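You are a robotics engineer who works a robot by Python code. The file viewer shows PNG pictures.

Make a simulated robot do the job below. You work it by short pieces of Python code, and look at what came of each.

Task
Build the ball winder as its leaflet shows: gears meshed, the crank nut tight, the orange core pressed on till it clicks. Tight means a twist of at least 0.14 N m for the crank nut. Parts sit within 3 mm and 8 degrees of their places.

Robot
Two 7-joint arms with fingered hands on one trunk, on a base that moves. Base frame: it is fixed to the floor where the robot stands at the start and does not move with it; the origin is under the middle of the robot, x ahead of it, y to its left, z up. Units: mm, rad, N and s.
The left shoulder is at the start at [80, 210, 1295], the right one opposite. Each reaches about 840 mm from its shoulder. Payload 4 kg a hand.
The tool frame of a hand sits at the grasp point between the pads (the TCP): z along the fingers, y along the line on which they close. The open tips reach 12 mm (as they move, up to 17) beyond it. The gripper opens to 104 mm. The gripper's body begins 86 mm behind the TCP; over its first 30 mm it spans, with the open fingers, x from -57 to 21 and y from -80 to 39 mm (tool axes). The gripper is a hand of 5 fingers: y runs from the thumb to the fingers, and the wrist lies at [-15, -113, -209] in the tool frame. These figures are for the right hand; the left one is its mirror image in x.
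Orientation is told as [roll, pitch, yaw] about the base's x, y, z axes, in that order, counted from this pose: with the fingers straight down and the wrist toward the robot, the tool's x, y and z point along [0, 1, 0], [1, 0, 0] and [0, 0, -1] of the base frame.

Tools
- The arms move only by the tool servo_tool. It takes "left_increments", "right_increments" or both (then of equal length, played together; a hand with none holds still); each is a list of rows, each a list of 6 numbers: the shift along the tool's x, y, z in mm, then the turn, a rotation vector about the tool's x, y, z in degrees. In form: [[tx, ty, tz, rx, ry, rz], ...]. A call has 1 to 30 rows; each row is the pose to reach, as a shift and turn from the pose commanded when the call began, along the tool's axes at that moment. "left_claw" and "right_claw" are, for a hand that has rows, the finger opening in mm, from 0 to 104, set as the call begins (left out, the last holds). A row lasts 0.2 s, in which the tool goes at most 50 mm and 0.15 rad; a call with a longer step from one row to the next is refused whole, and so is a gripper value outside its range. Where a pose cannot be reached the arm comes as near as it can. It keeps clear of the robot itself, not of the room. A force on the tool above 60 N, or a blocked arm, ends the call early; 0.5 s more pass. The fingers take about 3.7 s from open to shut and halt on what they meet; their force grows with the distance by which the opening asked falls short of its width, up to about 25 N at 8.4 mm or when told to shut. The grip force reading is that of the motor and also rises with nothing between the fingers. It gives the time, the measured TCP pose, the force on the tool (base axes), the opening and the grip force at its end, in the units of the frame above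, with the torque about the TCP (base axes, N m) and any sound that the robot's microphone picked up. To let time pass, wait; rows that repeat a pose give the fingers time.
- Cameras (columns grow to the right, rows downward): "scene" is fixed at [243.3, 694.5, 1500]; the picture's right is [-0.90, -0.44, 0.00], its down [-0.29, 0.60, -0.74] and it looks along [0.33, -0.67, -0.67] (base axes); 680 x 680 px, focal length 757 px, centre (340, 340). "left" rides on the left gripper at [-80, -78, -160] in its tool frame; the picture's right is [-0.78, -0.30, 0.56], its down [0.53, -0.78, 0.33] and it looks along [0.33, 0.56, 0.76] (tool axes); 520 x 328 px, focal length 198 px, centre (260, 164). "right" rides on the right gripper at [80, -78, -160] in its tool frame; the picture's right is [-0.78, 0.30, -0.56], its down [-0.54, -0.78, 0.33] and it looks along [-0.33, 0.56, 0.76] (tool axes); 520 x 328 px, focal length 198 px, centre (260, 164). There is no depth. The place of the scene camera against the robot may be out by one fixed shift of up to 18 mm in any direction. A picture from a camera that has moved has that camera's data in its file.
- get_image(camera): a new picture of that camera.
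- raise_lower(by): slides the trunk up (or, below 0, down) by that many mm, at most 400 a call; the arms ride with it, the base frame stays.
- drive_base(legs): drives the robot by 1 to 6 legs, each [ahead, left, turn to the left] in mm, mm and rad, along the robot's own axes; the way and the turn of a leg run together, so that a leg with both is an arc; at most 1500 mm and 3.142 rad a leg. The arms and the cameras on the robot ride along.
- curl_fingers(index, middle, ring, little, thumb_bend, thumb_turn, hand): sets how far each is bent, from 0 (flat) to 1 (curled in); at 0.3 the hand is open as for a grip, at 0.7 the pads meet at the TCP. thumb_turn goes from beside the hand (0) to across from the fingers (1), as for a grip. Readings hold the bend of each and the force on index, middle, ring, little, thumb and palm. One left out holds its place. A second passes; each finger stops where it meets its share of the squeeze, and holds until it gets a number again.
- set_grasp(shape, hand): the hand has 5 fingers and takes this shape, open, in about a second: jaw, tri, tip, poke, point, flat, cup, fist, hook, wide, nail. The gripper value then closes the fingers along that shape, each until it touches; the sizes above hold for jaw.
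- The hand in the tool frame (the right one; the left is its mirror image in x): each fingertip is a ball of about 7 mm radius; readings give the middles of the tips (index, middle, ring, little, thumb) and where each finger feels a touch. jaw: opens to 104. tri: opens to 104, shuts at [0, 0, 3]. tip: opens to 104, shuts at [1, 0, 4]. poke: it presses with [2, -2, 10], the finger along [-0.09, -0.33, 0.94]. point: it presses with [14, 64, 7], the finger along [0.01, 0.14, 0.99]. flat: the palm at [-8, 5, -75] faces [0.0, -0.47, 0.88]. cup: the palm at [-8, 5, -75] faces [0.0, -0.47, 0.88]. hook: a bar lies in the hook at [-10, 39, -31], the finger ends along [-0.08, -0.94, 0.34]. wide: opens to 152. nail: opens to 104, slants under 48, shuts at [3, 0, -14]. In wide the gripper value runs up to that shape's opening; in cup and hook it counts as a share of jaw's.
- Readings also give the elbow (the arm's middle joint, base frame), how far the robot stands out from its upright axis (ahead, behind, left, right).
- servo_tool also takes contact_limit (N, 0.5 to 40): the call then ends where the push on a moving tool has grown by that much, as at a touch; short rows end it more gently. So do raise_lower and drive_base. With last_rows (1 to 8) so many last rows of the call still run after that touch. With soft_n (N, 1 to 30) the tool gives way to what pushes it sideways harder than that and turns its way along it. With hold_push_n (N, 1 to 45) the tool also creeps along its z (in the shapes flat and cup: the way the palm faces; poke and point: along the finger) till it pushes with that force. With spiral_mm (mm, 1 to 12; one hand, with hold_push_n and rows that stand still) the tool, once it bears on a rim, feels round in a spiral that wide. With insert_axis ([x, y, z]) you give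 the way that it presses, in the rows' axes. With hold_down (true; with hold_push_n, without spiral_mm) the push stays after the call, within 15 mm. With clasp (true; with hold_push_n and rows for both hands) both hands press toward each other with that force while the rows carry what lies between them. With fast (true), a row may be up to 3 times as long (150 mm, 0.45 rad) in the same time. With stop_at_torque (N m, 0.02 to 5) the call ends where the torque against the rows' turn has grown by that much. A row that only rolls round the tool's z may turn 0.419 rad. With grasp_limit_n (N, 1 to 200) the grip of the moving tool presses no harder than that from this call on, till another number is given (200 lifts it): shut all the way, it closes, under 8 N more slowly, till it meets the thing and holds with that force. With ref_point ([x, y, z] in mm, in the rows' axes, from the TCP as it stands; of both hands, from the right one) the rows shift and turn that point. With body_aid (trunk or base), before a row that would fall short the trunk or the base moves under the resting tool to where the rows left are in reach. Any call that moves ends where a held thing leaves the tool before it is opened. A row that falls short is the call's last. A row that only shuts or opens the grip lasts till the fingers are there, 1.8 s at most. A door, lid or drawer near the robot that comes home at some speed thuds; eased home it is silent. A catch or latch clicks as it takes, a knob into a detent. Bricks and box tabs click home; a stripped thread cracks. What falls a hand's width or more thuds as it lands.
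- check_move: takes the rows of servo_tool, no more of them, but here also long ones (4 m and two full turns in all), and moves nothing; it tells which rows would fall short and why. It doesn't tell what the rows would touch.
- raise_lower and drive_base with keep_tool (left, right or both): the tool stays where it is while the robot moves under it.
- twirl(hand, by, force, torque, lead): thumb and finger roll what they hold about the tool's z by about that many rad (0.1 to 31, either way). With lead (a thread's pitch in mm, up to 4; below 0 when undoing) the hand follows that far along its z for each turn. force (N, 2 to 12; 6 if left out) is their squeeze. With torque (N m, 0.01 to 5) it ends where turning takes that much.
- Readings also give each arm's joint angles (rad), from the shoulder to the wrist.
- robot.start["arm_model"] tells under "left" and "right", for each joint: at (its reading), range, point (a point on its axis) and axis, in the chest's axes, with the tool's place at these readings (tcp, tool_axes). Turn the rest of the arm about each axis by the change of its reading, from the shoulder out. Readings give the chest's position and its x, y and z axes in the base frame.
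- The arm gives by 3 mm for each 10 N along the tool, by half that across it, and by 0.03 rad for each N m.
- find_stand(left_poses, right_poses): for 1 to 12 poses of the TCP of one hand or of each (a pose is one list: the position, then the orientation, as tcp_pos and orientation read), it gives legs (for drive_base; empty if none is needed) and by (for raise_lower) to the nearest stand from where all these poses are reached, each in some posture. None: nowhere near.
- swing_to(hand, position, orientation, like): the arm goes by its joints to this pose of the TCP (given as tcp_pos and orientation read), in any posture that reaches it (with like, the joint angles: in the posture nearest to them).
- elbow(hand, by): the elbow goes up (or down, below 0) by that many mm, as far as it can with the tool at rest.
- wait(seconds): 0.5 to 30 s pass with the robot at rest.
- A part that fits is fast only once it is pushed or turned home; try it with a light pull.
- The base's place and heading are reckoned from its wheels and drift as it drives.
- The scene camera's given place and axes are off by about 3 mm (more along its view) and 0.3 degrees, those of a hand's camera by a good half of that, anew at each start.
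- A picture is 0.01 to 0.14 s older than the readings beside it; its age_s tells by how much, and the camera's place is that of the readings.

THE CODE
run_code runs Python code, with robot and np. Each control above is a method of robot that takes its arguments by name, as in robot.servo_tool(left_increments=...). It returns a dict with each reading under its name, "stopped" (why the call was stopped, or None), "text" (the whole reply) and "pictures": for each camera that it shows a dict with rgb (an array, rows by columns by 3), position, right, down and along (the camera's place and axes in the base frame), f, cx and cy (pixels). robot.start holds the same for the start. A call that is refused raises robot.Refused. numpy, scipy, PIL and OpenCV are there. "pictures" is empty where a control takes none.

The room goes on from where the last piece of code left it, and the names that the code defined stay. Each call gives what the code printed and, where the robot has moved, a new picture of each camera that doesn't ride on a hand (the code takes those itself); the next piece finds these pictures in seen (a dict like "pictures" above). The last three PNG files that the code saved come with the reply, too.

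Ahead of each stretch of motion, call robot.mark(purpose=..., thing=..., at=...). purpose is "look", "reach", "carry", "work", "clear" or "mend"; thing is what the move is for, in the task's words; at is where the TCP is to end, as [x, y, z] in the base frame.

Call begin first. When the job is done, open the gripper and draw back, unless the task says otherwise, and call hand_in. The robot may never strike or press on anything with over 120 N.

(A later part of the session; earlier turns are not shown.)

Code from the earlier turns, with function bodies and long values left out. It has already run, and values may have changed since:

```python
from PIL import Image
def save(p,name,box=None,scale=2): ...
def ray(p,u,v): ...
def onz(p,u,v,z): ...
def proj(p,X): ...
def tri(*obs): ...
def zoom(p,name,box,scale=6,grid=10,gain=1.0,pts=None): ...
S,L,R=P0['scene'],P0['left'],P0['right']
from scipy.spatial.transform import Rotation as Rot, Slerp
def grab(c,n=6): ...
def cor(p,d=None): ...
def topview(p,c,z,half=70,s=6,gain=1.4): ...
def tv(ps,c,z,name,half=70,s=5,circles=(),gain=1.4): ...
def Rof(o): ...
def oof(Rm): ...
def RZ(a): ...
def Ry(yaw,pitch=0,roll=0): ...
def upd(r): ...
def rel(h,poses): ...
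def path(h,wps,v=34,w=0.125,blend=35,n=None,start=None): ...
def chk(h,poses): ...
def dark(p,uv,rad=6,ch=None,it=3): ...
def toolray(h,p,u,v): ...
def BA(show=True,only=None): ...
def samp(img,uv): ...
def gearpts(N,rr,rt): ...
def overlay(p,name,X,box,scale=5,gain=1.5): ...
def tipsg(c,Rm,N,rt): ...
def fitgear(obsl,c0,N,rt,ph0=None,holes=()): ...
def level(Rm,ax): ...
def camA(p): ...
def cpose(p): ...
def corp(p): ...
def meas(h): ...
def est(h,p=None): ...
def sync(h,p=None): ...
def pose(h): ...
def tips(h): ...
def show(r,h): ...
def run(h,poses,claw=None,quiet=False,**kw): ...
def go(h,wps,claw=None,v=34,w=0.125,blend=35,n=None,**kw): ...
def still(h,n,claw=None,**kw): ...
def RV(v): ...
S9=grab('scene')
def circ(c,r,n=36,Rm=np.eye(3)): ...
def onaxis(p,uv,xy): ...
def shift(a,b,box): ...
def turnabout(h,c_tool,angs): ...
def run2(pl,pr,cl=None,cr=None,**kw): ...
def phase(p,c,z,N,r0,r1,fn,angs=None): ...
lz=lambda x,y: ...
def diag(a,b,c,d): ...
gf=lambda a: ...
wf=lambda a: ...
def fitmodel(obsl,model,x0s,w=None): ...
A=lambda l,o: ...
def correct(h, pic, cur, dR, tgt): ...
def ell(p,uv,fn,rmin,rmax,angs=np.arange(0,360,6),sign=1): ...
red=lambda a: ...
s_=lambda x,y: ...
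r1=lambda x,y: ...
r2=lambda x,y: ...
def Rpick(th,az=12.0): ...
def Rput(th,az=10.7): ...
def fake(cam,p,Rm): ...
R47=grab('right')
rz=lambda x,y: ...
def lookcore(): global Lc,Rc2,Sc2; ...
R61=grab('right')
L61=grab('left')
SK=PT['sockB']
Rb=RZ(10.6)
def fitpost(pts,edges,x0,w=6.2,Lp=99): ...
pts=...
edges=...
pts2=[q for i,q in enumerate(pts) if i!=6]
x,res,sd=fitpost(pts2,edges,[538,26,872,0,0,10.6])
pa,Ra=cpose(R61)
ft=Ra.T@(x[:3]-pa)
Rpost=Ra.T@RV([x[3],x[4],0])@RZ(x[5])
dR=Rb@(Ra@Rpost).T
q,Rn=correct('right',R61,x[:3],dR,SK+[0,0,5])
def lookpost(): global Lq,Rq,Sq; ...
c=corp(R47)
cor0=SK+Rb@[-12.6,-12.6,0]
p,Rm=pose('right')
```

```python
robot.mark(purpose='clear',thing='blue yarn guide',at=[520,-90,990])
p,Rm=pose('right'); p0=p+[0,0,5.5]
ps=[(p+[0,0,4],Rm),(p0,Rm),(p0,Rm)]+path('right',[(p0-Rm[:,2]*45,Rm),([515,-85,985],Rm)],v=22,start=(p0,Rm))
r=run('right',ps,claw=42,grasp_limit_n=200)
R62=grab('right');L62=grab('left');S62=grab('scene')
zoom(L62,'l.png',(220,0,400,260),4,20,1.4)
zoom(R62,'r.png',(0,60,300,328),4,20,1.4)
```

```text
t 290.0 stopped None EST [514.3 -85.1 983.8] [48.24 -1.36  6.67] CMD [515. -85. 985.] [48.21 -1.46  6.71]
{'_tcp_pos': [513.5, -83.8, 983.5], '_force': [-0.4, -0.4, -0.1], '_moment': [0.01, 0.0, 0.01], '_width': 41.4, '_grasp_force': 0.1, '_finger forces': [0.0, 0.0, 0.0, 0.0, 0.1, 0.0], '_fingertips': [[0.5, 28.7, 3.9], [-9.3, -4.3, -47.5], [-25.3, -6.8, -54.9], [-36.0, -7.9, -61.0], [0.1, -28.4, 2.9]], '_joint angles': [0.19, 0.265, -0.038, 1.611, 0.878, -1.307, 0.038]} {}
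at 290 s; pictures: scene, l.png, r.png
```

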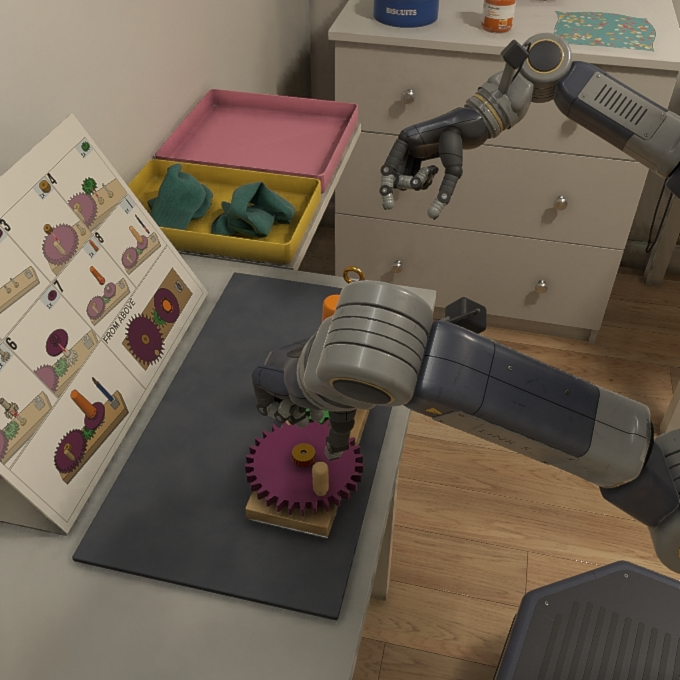

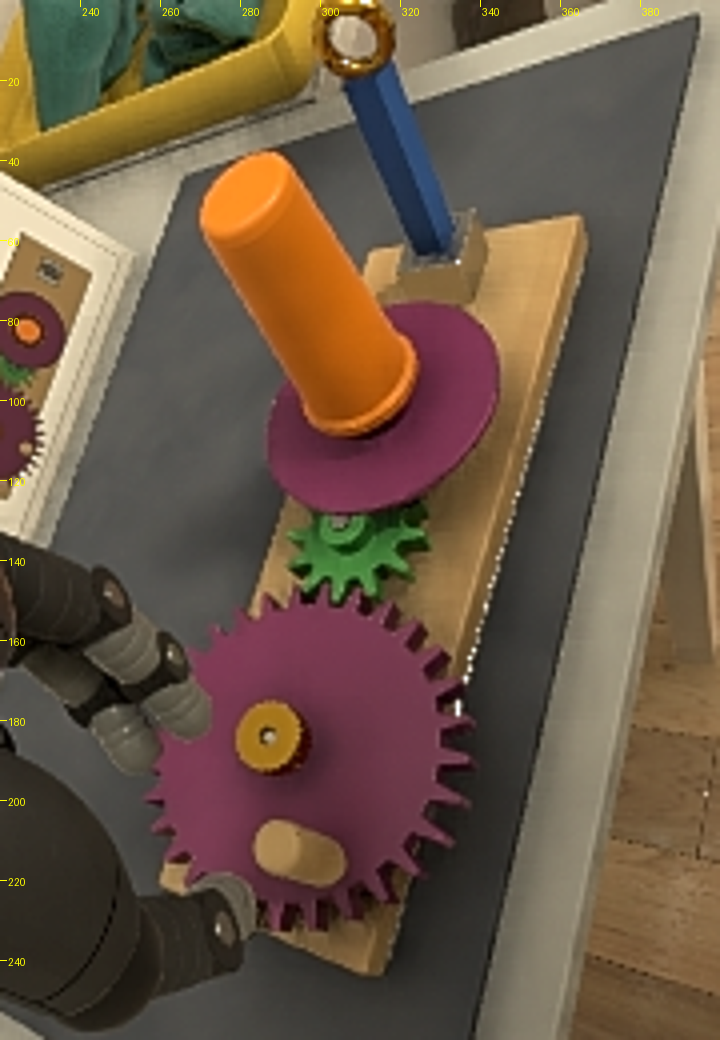

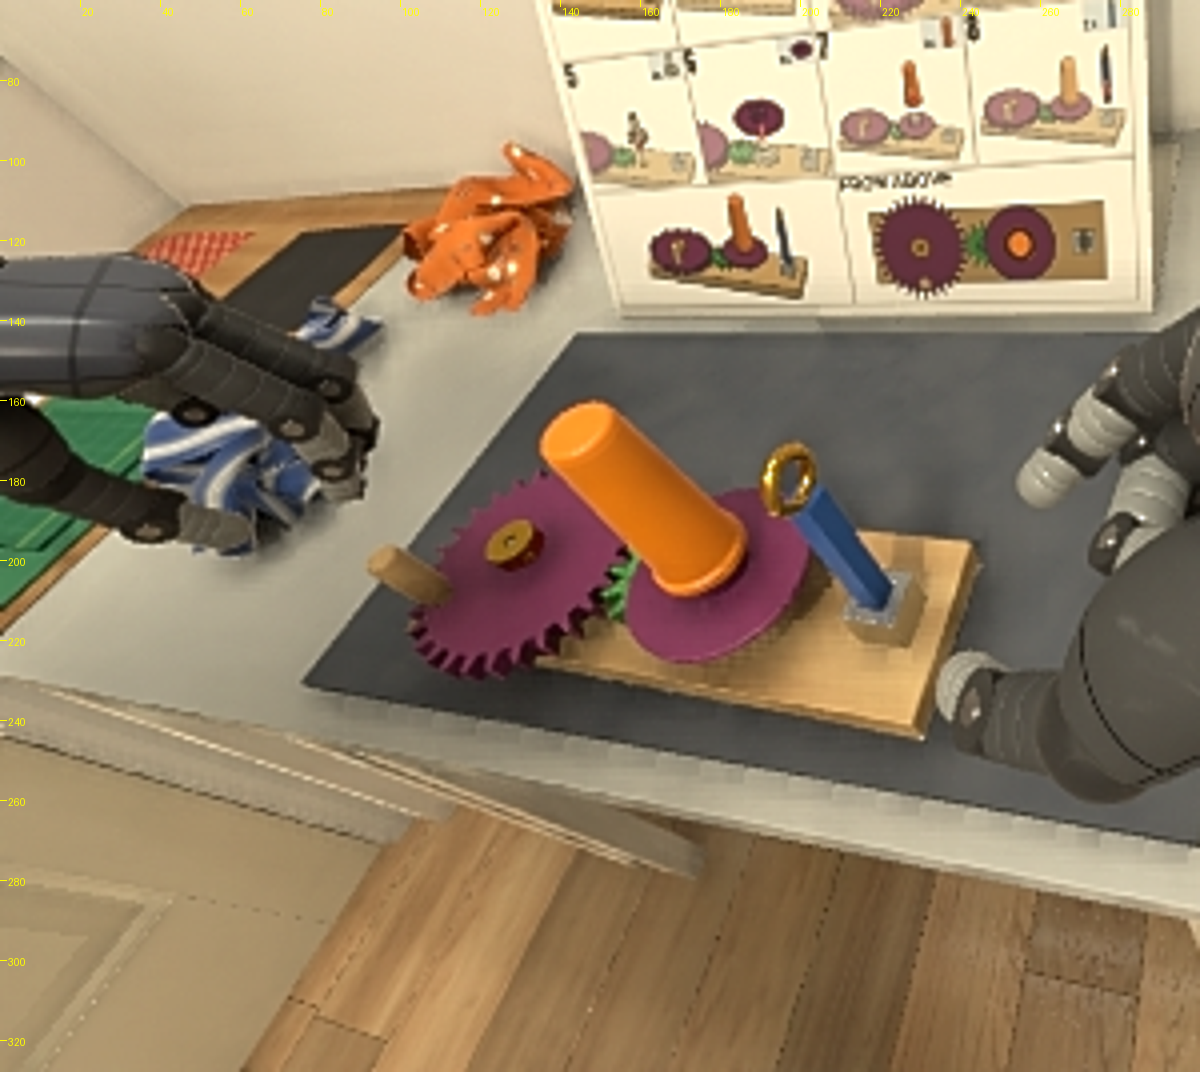

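```python
Hd,e=tri((cor(L62),289.75,211.75),(cor(S62),320.6,467.8),(cor(R62),96.25,200)); Nt,e2=tri((cor(L62),220+268/4,737/4),(cor(S62),303.8,452),(cor(R62),511/4,60+541/4)); print(Hd,e,Nt,e2)
a0=np.degrees(np.arctan2(*(Hd-Nt)[[1,0]])); rad=np.linalg.norm((Hd-Nt)[:2]); print(a0,rad)
robot.mark(purpose='reach',thing='crank handle',at=[round(Hd[0]),round(Hd[1]),879])
sync('left',L62); Rh=Ry(-35); t=Hd-Rh@[0,0.5,0]
r=go('left',[([t[0],t[1],879],Rh)],v=16)
L63=grab('left'); pa,Ra=cpose(L63); print(Ra.T@(Hd-pa))
overlay(L63,'l.png',circ(Hd,7.5,16),(215,140,315,250),8)
```

```text
[463.71457568 264.33055246 885.60577299] [1.0, 0.8, 0.7] [498.67201057 236.29673713 861.19413196] [1.1, 0.9, 0.7]
141.27242926555346 44.80978750309936
t 291.6 stopped None EST [463.4 263.1 879.4] [  0.    -0.14 -35.09] CMD [463.3 264.6 879. ] [  0.   0. -35.]
{'_tcp_pos': [462.6, 264.0, 878.9], '_force': [0.1, 0.6, 0.0], '_moment': [0.01, 0.02, -0.01], '_width': 34.6, '_grasp_force': 0.1, '_finger forces': [0.0, 0.0, 0.0, 0.1, 0.0, 0.1], '_fingertips': [[-8.6, 24.7, 3.7], [8.6, 24.0, 4.4], [24.9, -6.6, -55.6], [35.5, -8.7, -61.8], [-0.1, -25.0, 3.1]], '_joint angles': [0.511, 0.199, -0.112, 1.62, 0.562, -1.452, -0.974]} {}
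[ 1.23142247 -0.81197394 -6.10117071]
at 292 s; pictures: scene, l.png
```

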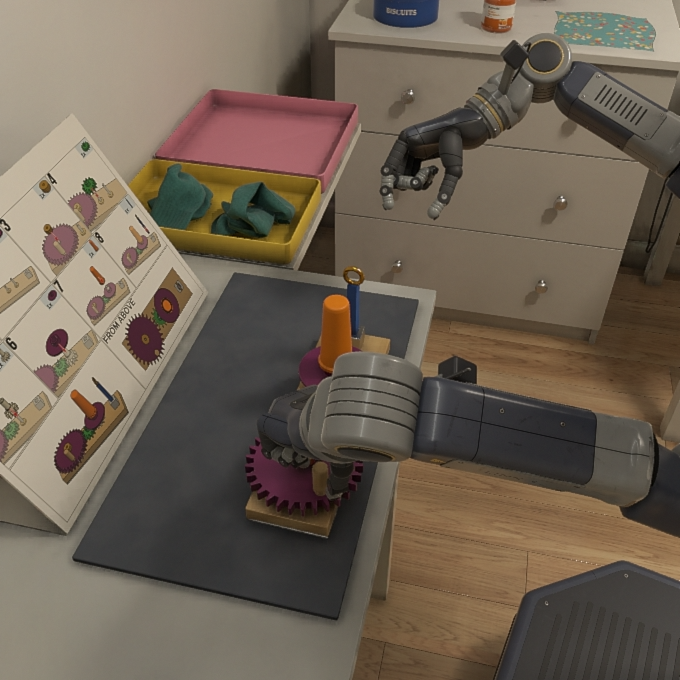

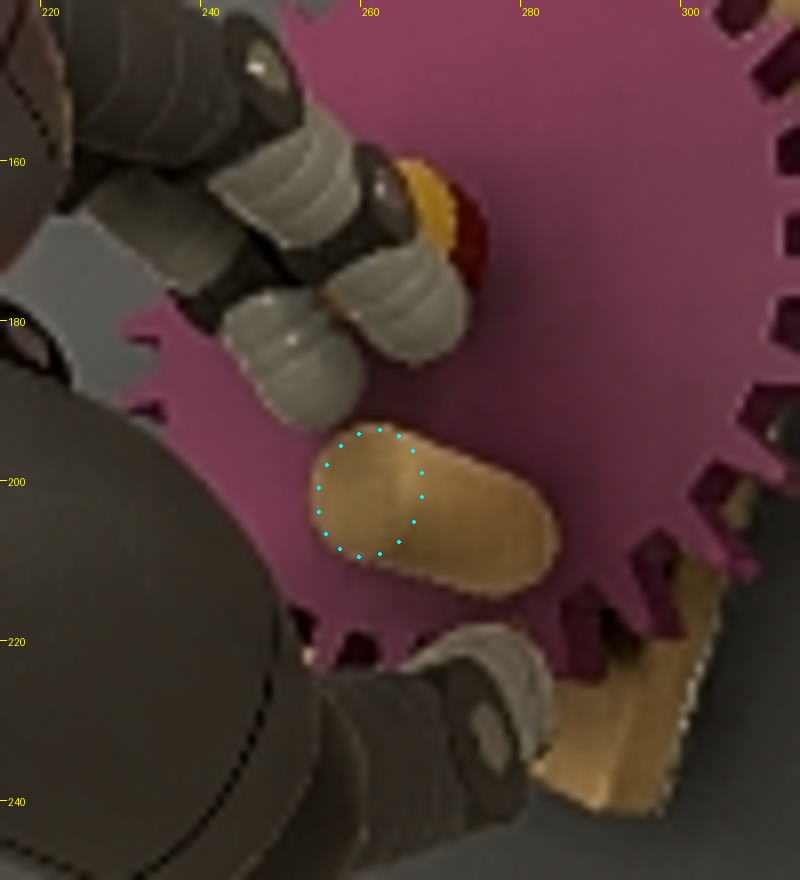

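```python
p,Rm=pose('left'); q=p+Rm@[0.6,-0.6,0]
r=run('left',[(q,Rm)]*4,claw=9,grasp_limit_n=4)
robot.mark(purpose='work',thing='crank handle',at=[455,228,879])
pa,Ra=est('left'); ctool=Ra.T@(np.r_[Nt[:2],pa[2]]-pa)
N_=12; sp=np.minimum(1,np.minimum(np.arange(1,N_+1),np.arange(N_,0,-1))/3.); an=np.cumsum(sp)/sp.sum()*49.6
r=run('left',turnabout('left',ctool,an),contact_limit=3.5)
R64=grab('right');L64=grab('left');S64=grab('scene')
zoom(L64,'l.png',(200,0,520,300),4,20,1.4)
zoom(R64,'r.png',(60,140,260,260),6,20,1.4)
```

```text
t 293.5 stopped None EST [464.1 262.4 879.3] [ -0.02  -0.17 -35.1 ] CMD [463.2 265.5 879. ] [  0.   0. -35.]
{'_tcp_pos': [463.9, 264.2, 879.0], '_force': [0.4, -0.3, 0.8], '_mean force': [-0.11, 0.09, -0.17], '_moment': [-0.01, -0.02, 0.03], '_width': 11.8, '_grasp_force': 3.6, '_finger forces': [0.8, 1.2, 0.1, 0.0, 2.1, 0.0], '_fingertips': [[-8.1, 10.9, 4.0], [9.3, 11.3, 4.3], [25.0, -7.1, -61.4], [37.3, -6.6, -66.5], [-0.4, -13.7, 3.2]], '_touch': [[-4.9, 6.9, 3.7], [3.9, 6.6, 4.2], None, None, [0.0, -6.9, 2.9]], '_joint angles': [0.513, 0.197, -0.11, 1.621, 0.564, -1.454, -0.976]} {}
t 296.3 stopped None EST [456.  229.6 879.6] [-0.09 -0.31 14.51] CMD [455.5 229.9 879. ] [ 0.   0.  14.6]
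{'_tcp_pos': [455.3, 229.1, 879.6], '_force': [-1.5, 0.2, 1.1], '_moment': [0.04, -0.02, -0.01], '_width': 11.9, '_grasp_force': 3.7, '_finger forces': [0.9, 1.6, 0.0, 0.1, 3.1, 0.0], '_fingertips': [[-8.0, 11.0, 3.4], [8.6, 10.7, 3.5], [24.9, -6.4, -61.7], [37.4, -6.9, -67.1], [1.1, -14.0, 4.0]], '_touch': [[-3.8, 6.0, 2.6], [5.3, 6.9, 2.2], None, None, [1.0, -7.9, 3.0]], '_joint angles': [0.293, -0.021, -0.265, 1.841, -0.152, -1.187, 0.236]} {}
at 296 s; pictures: scene, l.png, r.png
```

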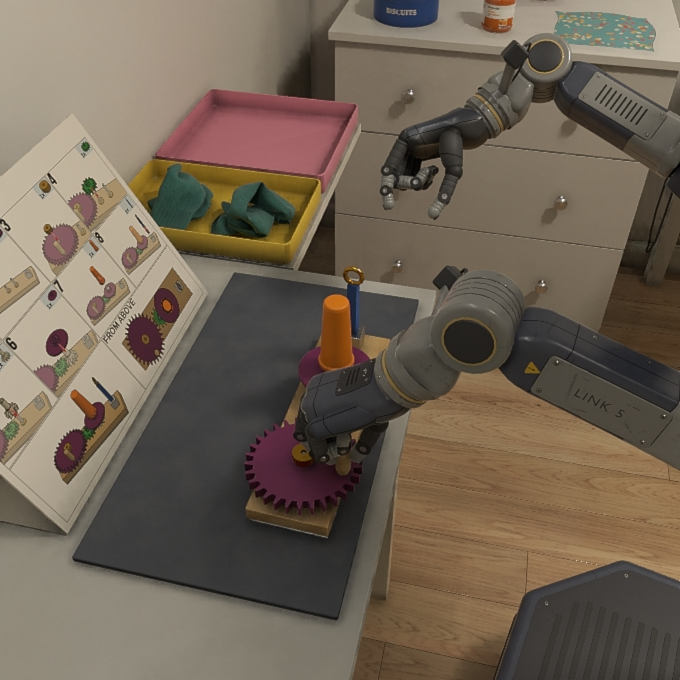

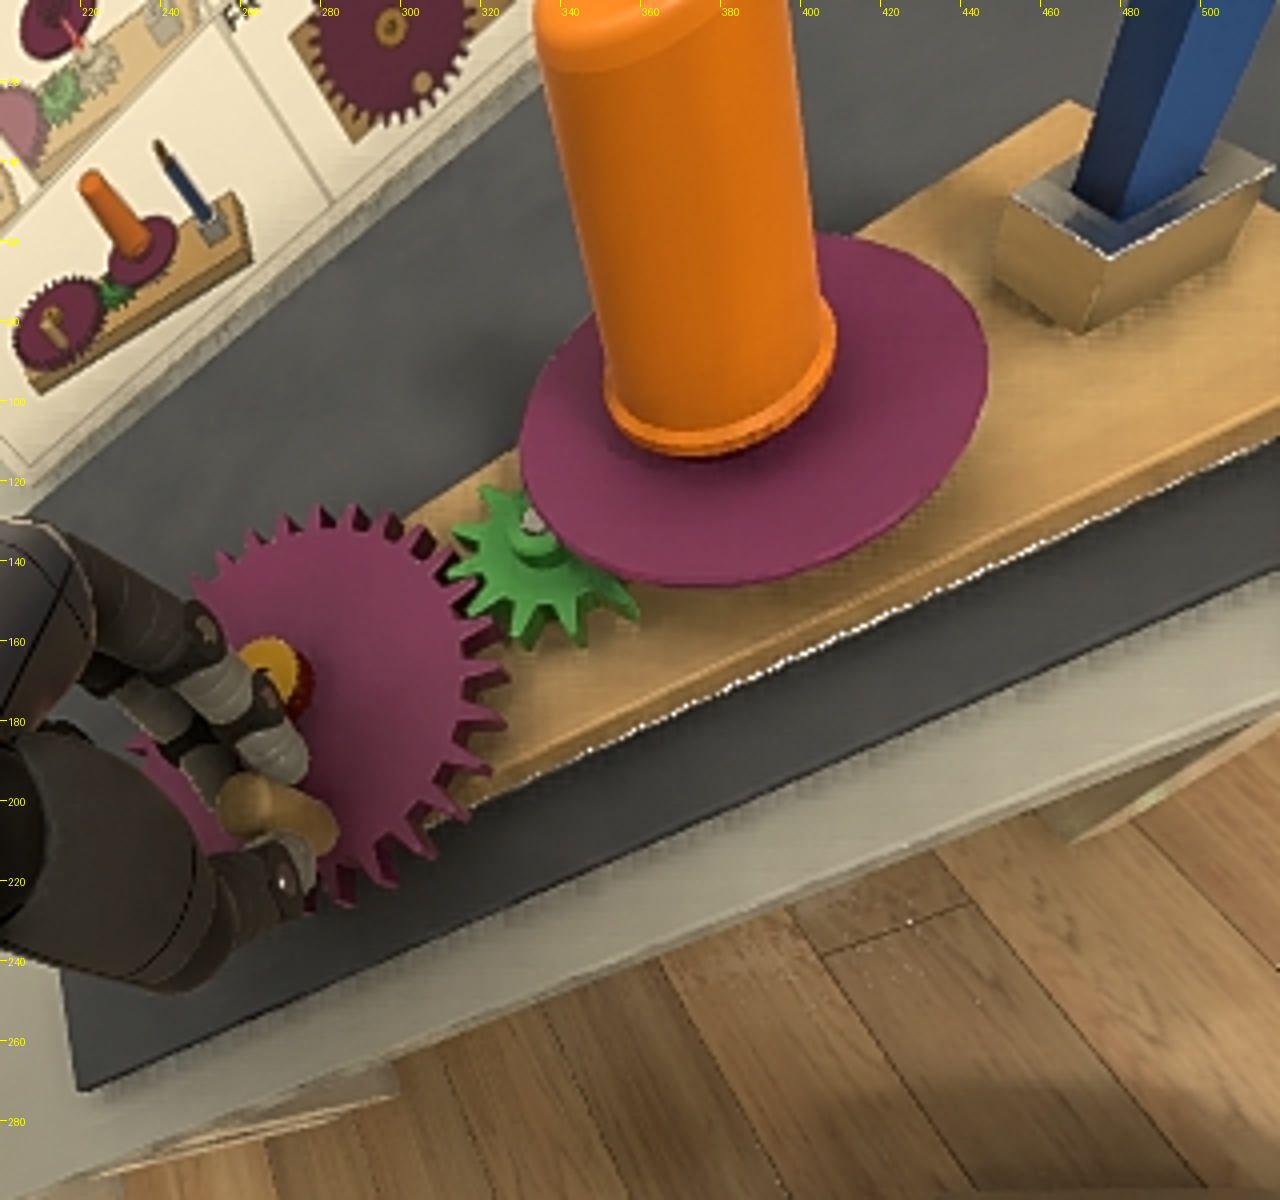

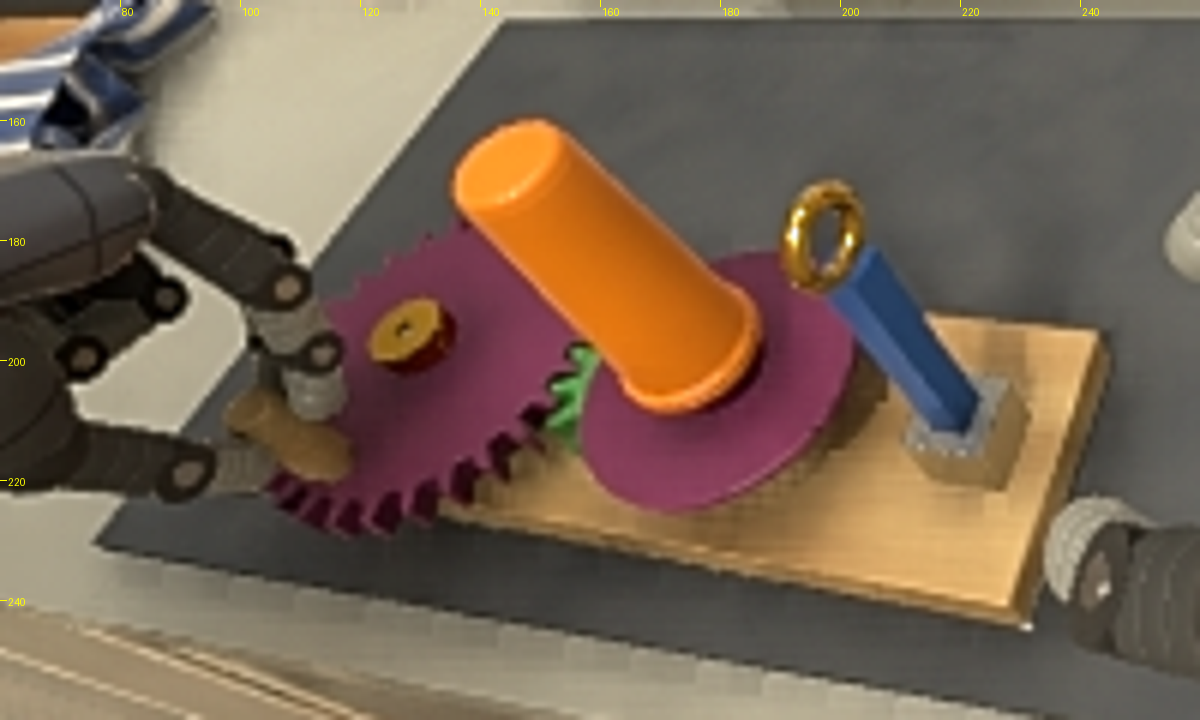

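```python
robot.mark(purpose='clear',thing='crank handle',at=[420,270,1020])
p,Rm=pose('left')
ps=[(p,Rm)]*2+path('left',[(p+[0,0,55],Rm),([420,270,1020],Ry(5))],v=24)
r=run('left',ps,claw=50,grasp_limit_n=200)
R65=grab('right');L65=grab('left');S65=grab('scene',12)
print('core',shift(S62,S65,(318,292,335,312)),'ring',shift(S62,S65,(340,263,367,281)),'nut',shift(S62,S65,(290,440,312,468)))
print('R core',shift(R62,R65,(130,155,190,212)),'R disc',shift(R62,R65,(158,205,200,228)),'R socket',shift(R62,R65,(205,195,245,245)))
print('leaflet',shift(S,S65,(0,300,110,520)),'tray',shift(S9,S65,(160,160,300,250)))
zoom(L65,'l.png',(250,40,480,260),5,20,1.4)
zoom(S65,'s.png',(230,255,410,545),4,20,1.4)
a=np.hstack([q['rgb'][435:475,285:325] for q in (S62,S65)]); Image.fromarray(np.clip(a*2.0,0,255).astype(np.uint8)).resize((1280,640),Image.BICUBIC).save('n.png')
```

```text
t 300.1 stopped None EST [ 420.9  269.8 1020.3] [ 0.09 -0.16  4.86] CMD [ 420.  270. 1020.] [0. 0. 5.]
{'_tcp_pos': [421.5, 270.5, 1020.6], '_force': [0.1, 0.2, -0.9], '_moment': [0.02, 0.02, 0.01], '_width': 50.4, '_grasp_force': 0.1, '_finger forces': [0.0, 0.0, 0.0, 0.1, 0.0, 0.1], '_fingertips': [[-7.9, 32.3, 4.1], [9.5, 31.9, 3.8], [25.2, -6.6, -55.2], [36.3, -8.7, -62.6], [0.4, -32.9, 3.2]], '_joint angles': [0.412, 0.211, -0.145, 2.182, 0.134, -1.745, -0.108]} {}
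core (array([-0.83, -7.52], dtype=float32), 0.338) ring (array([ 0.02, -0.01], dtype=float32), 0.994) nut (array([-0.04, -0.04], dtype=float32), 0.992)
R core (array([ 0.17, -0.2 ], dtype=float32), 0.964) R disc (array([ 0.45, -0.26], dtype=float32), 0.88) R socket (array([ 0.11, -0.14], dtype=float32), 0.993)
leaflet (array([0.02, 0.02], dtype=float32), 0.986) tray (array([-0.06, -0.04], dtype=float32), 0.993)
at 300 s; pictures: scene, l.png, s.png, n.png
```

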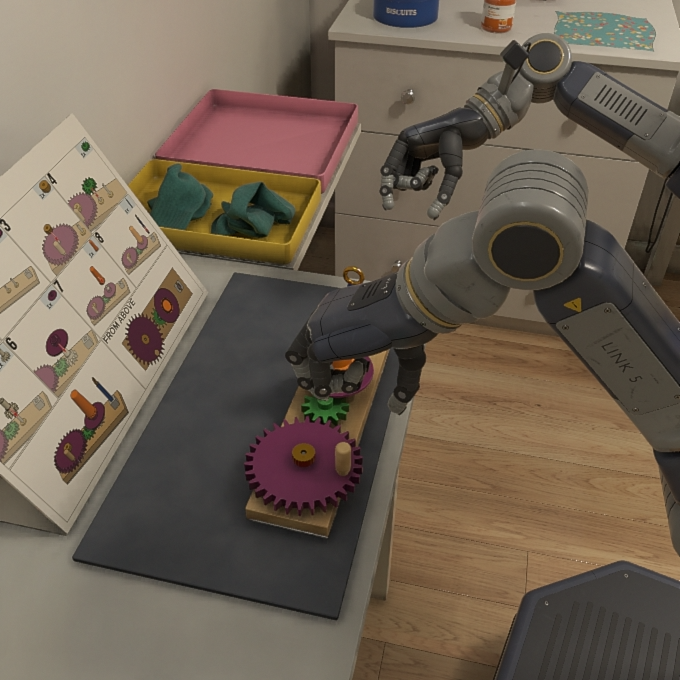

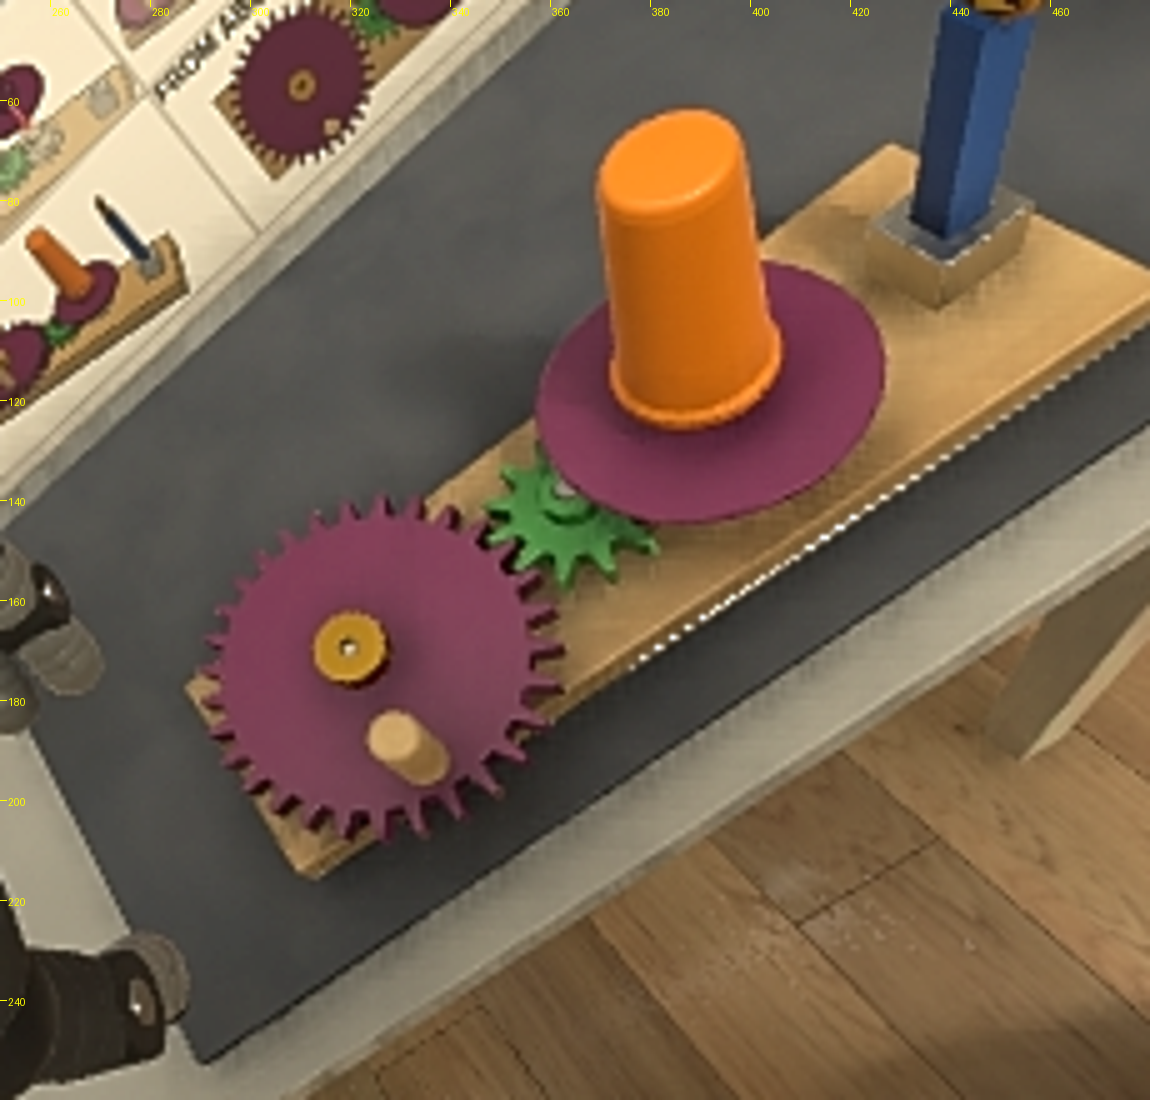

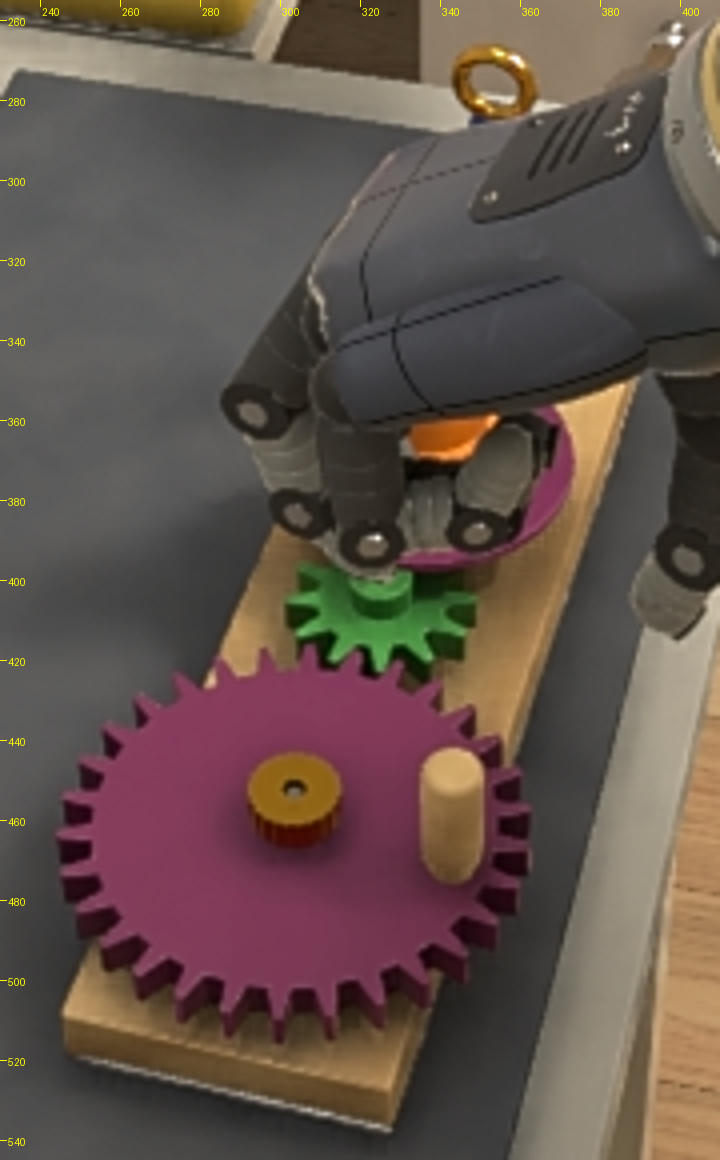

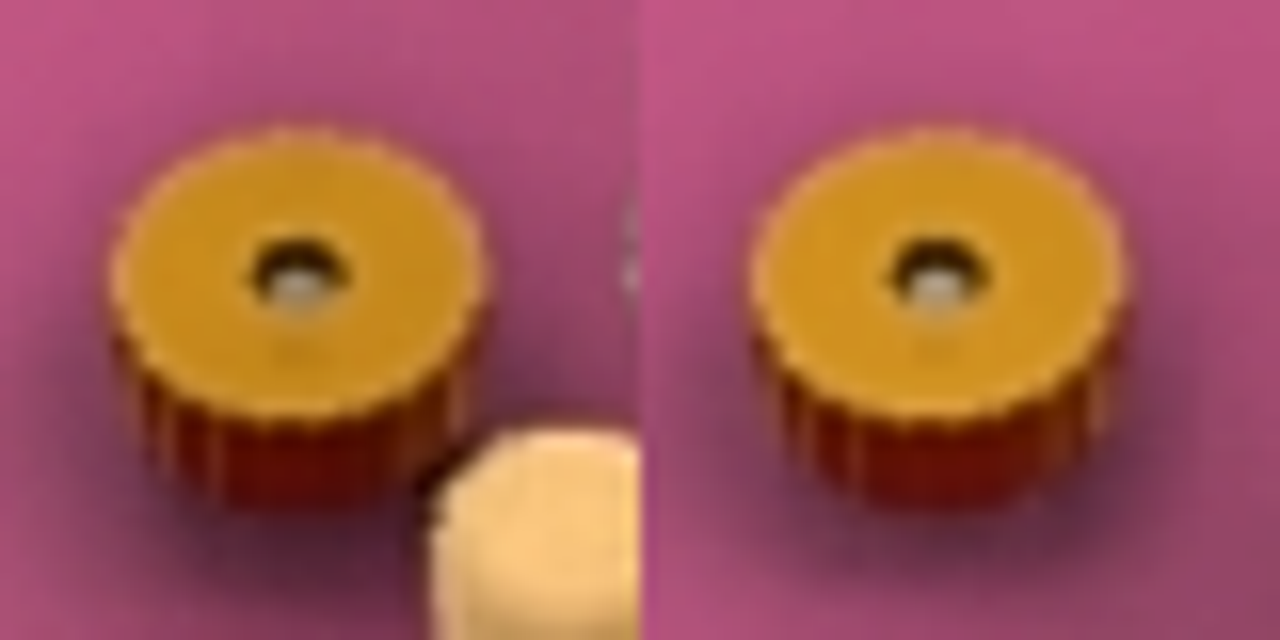

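Request:
hand_in()

```text
Handed in.
```

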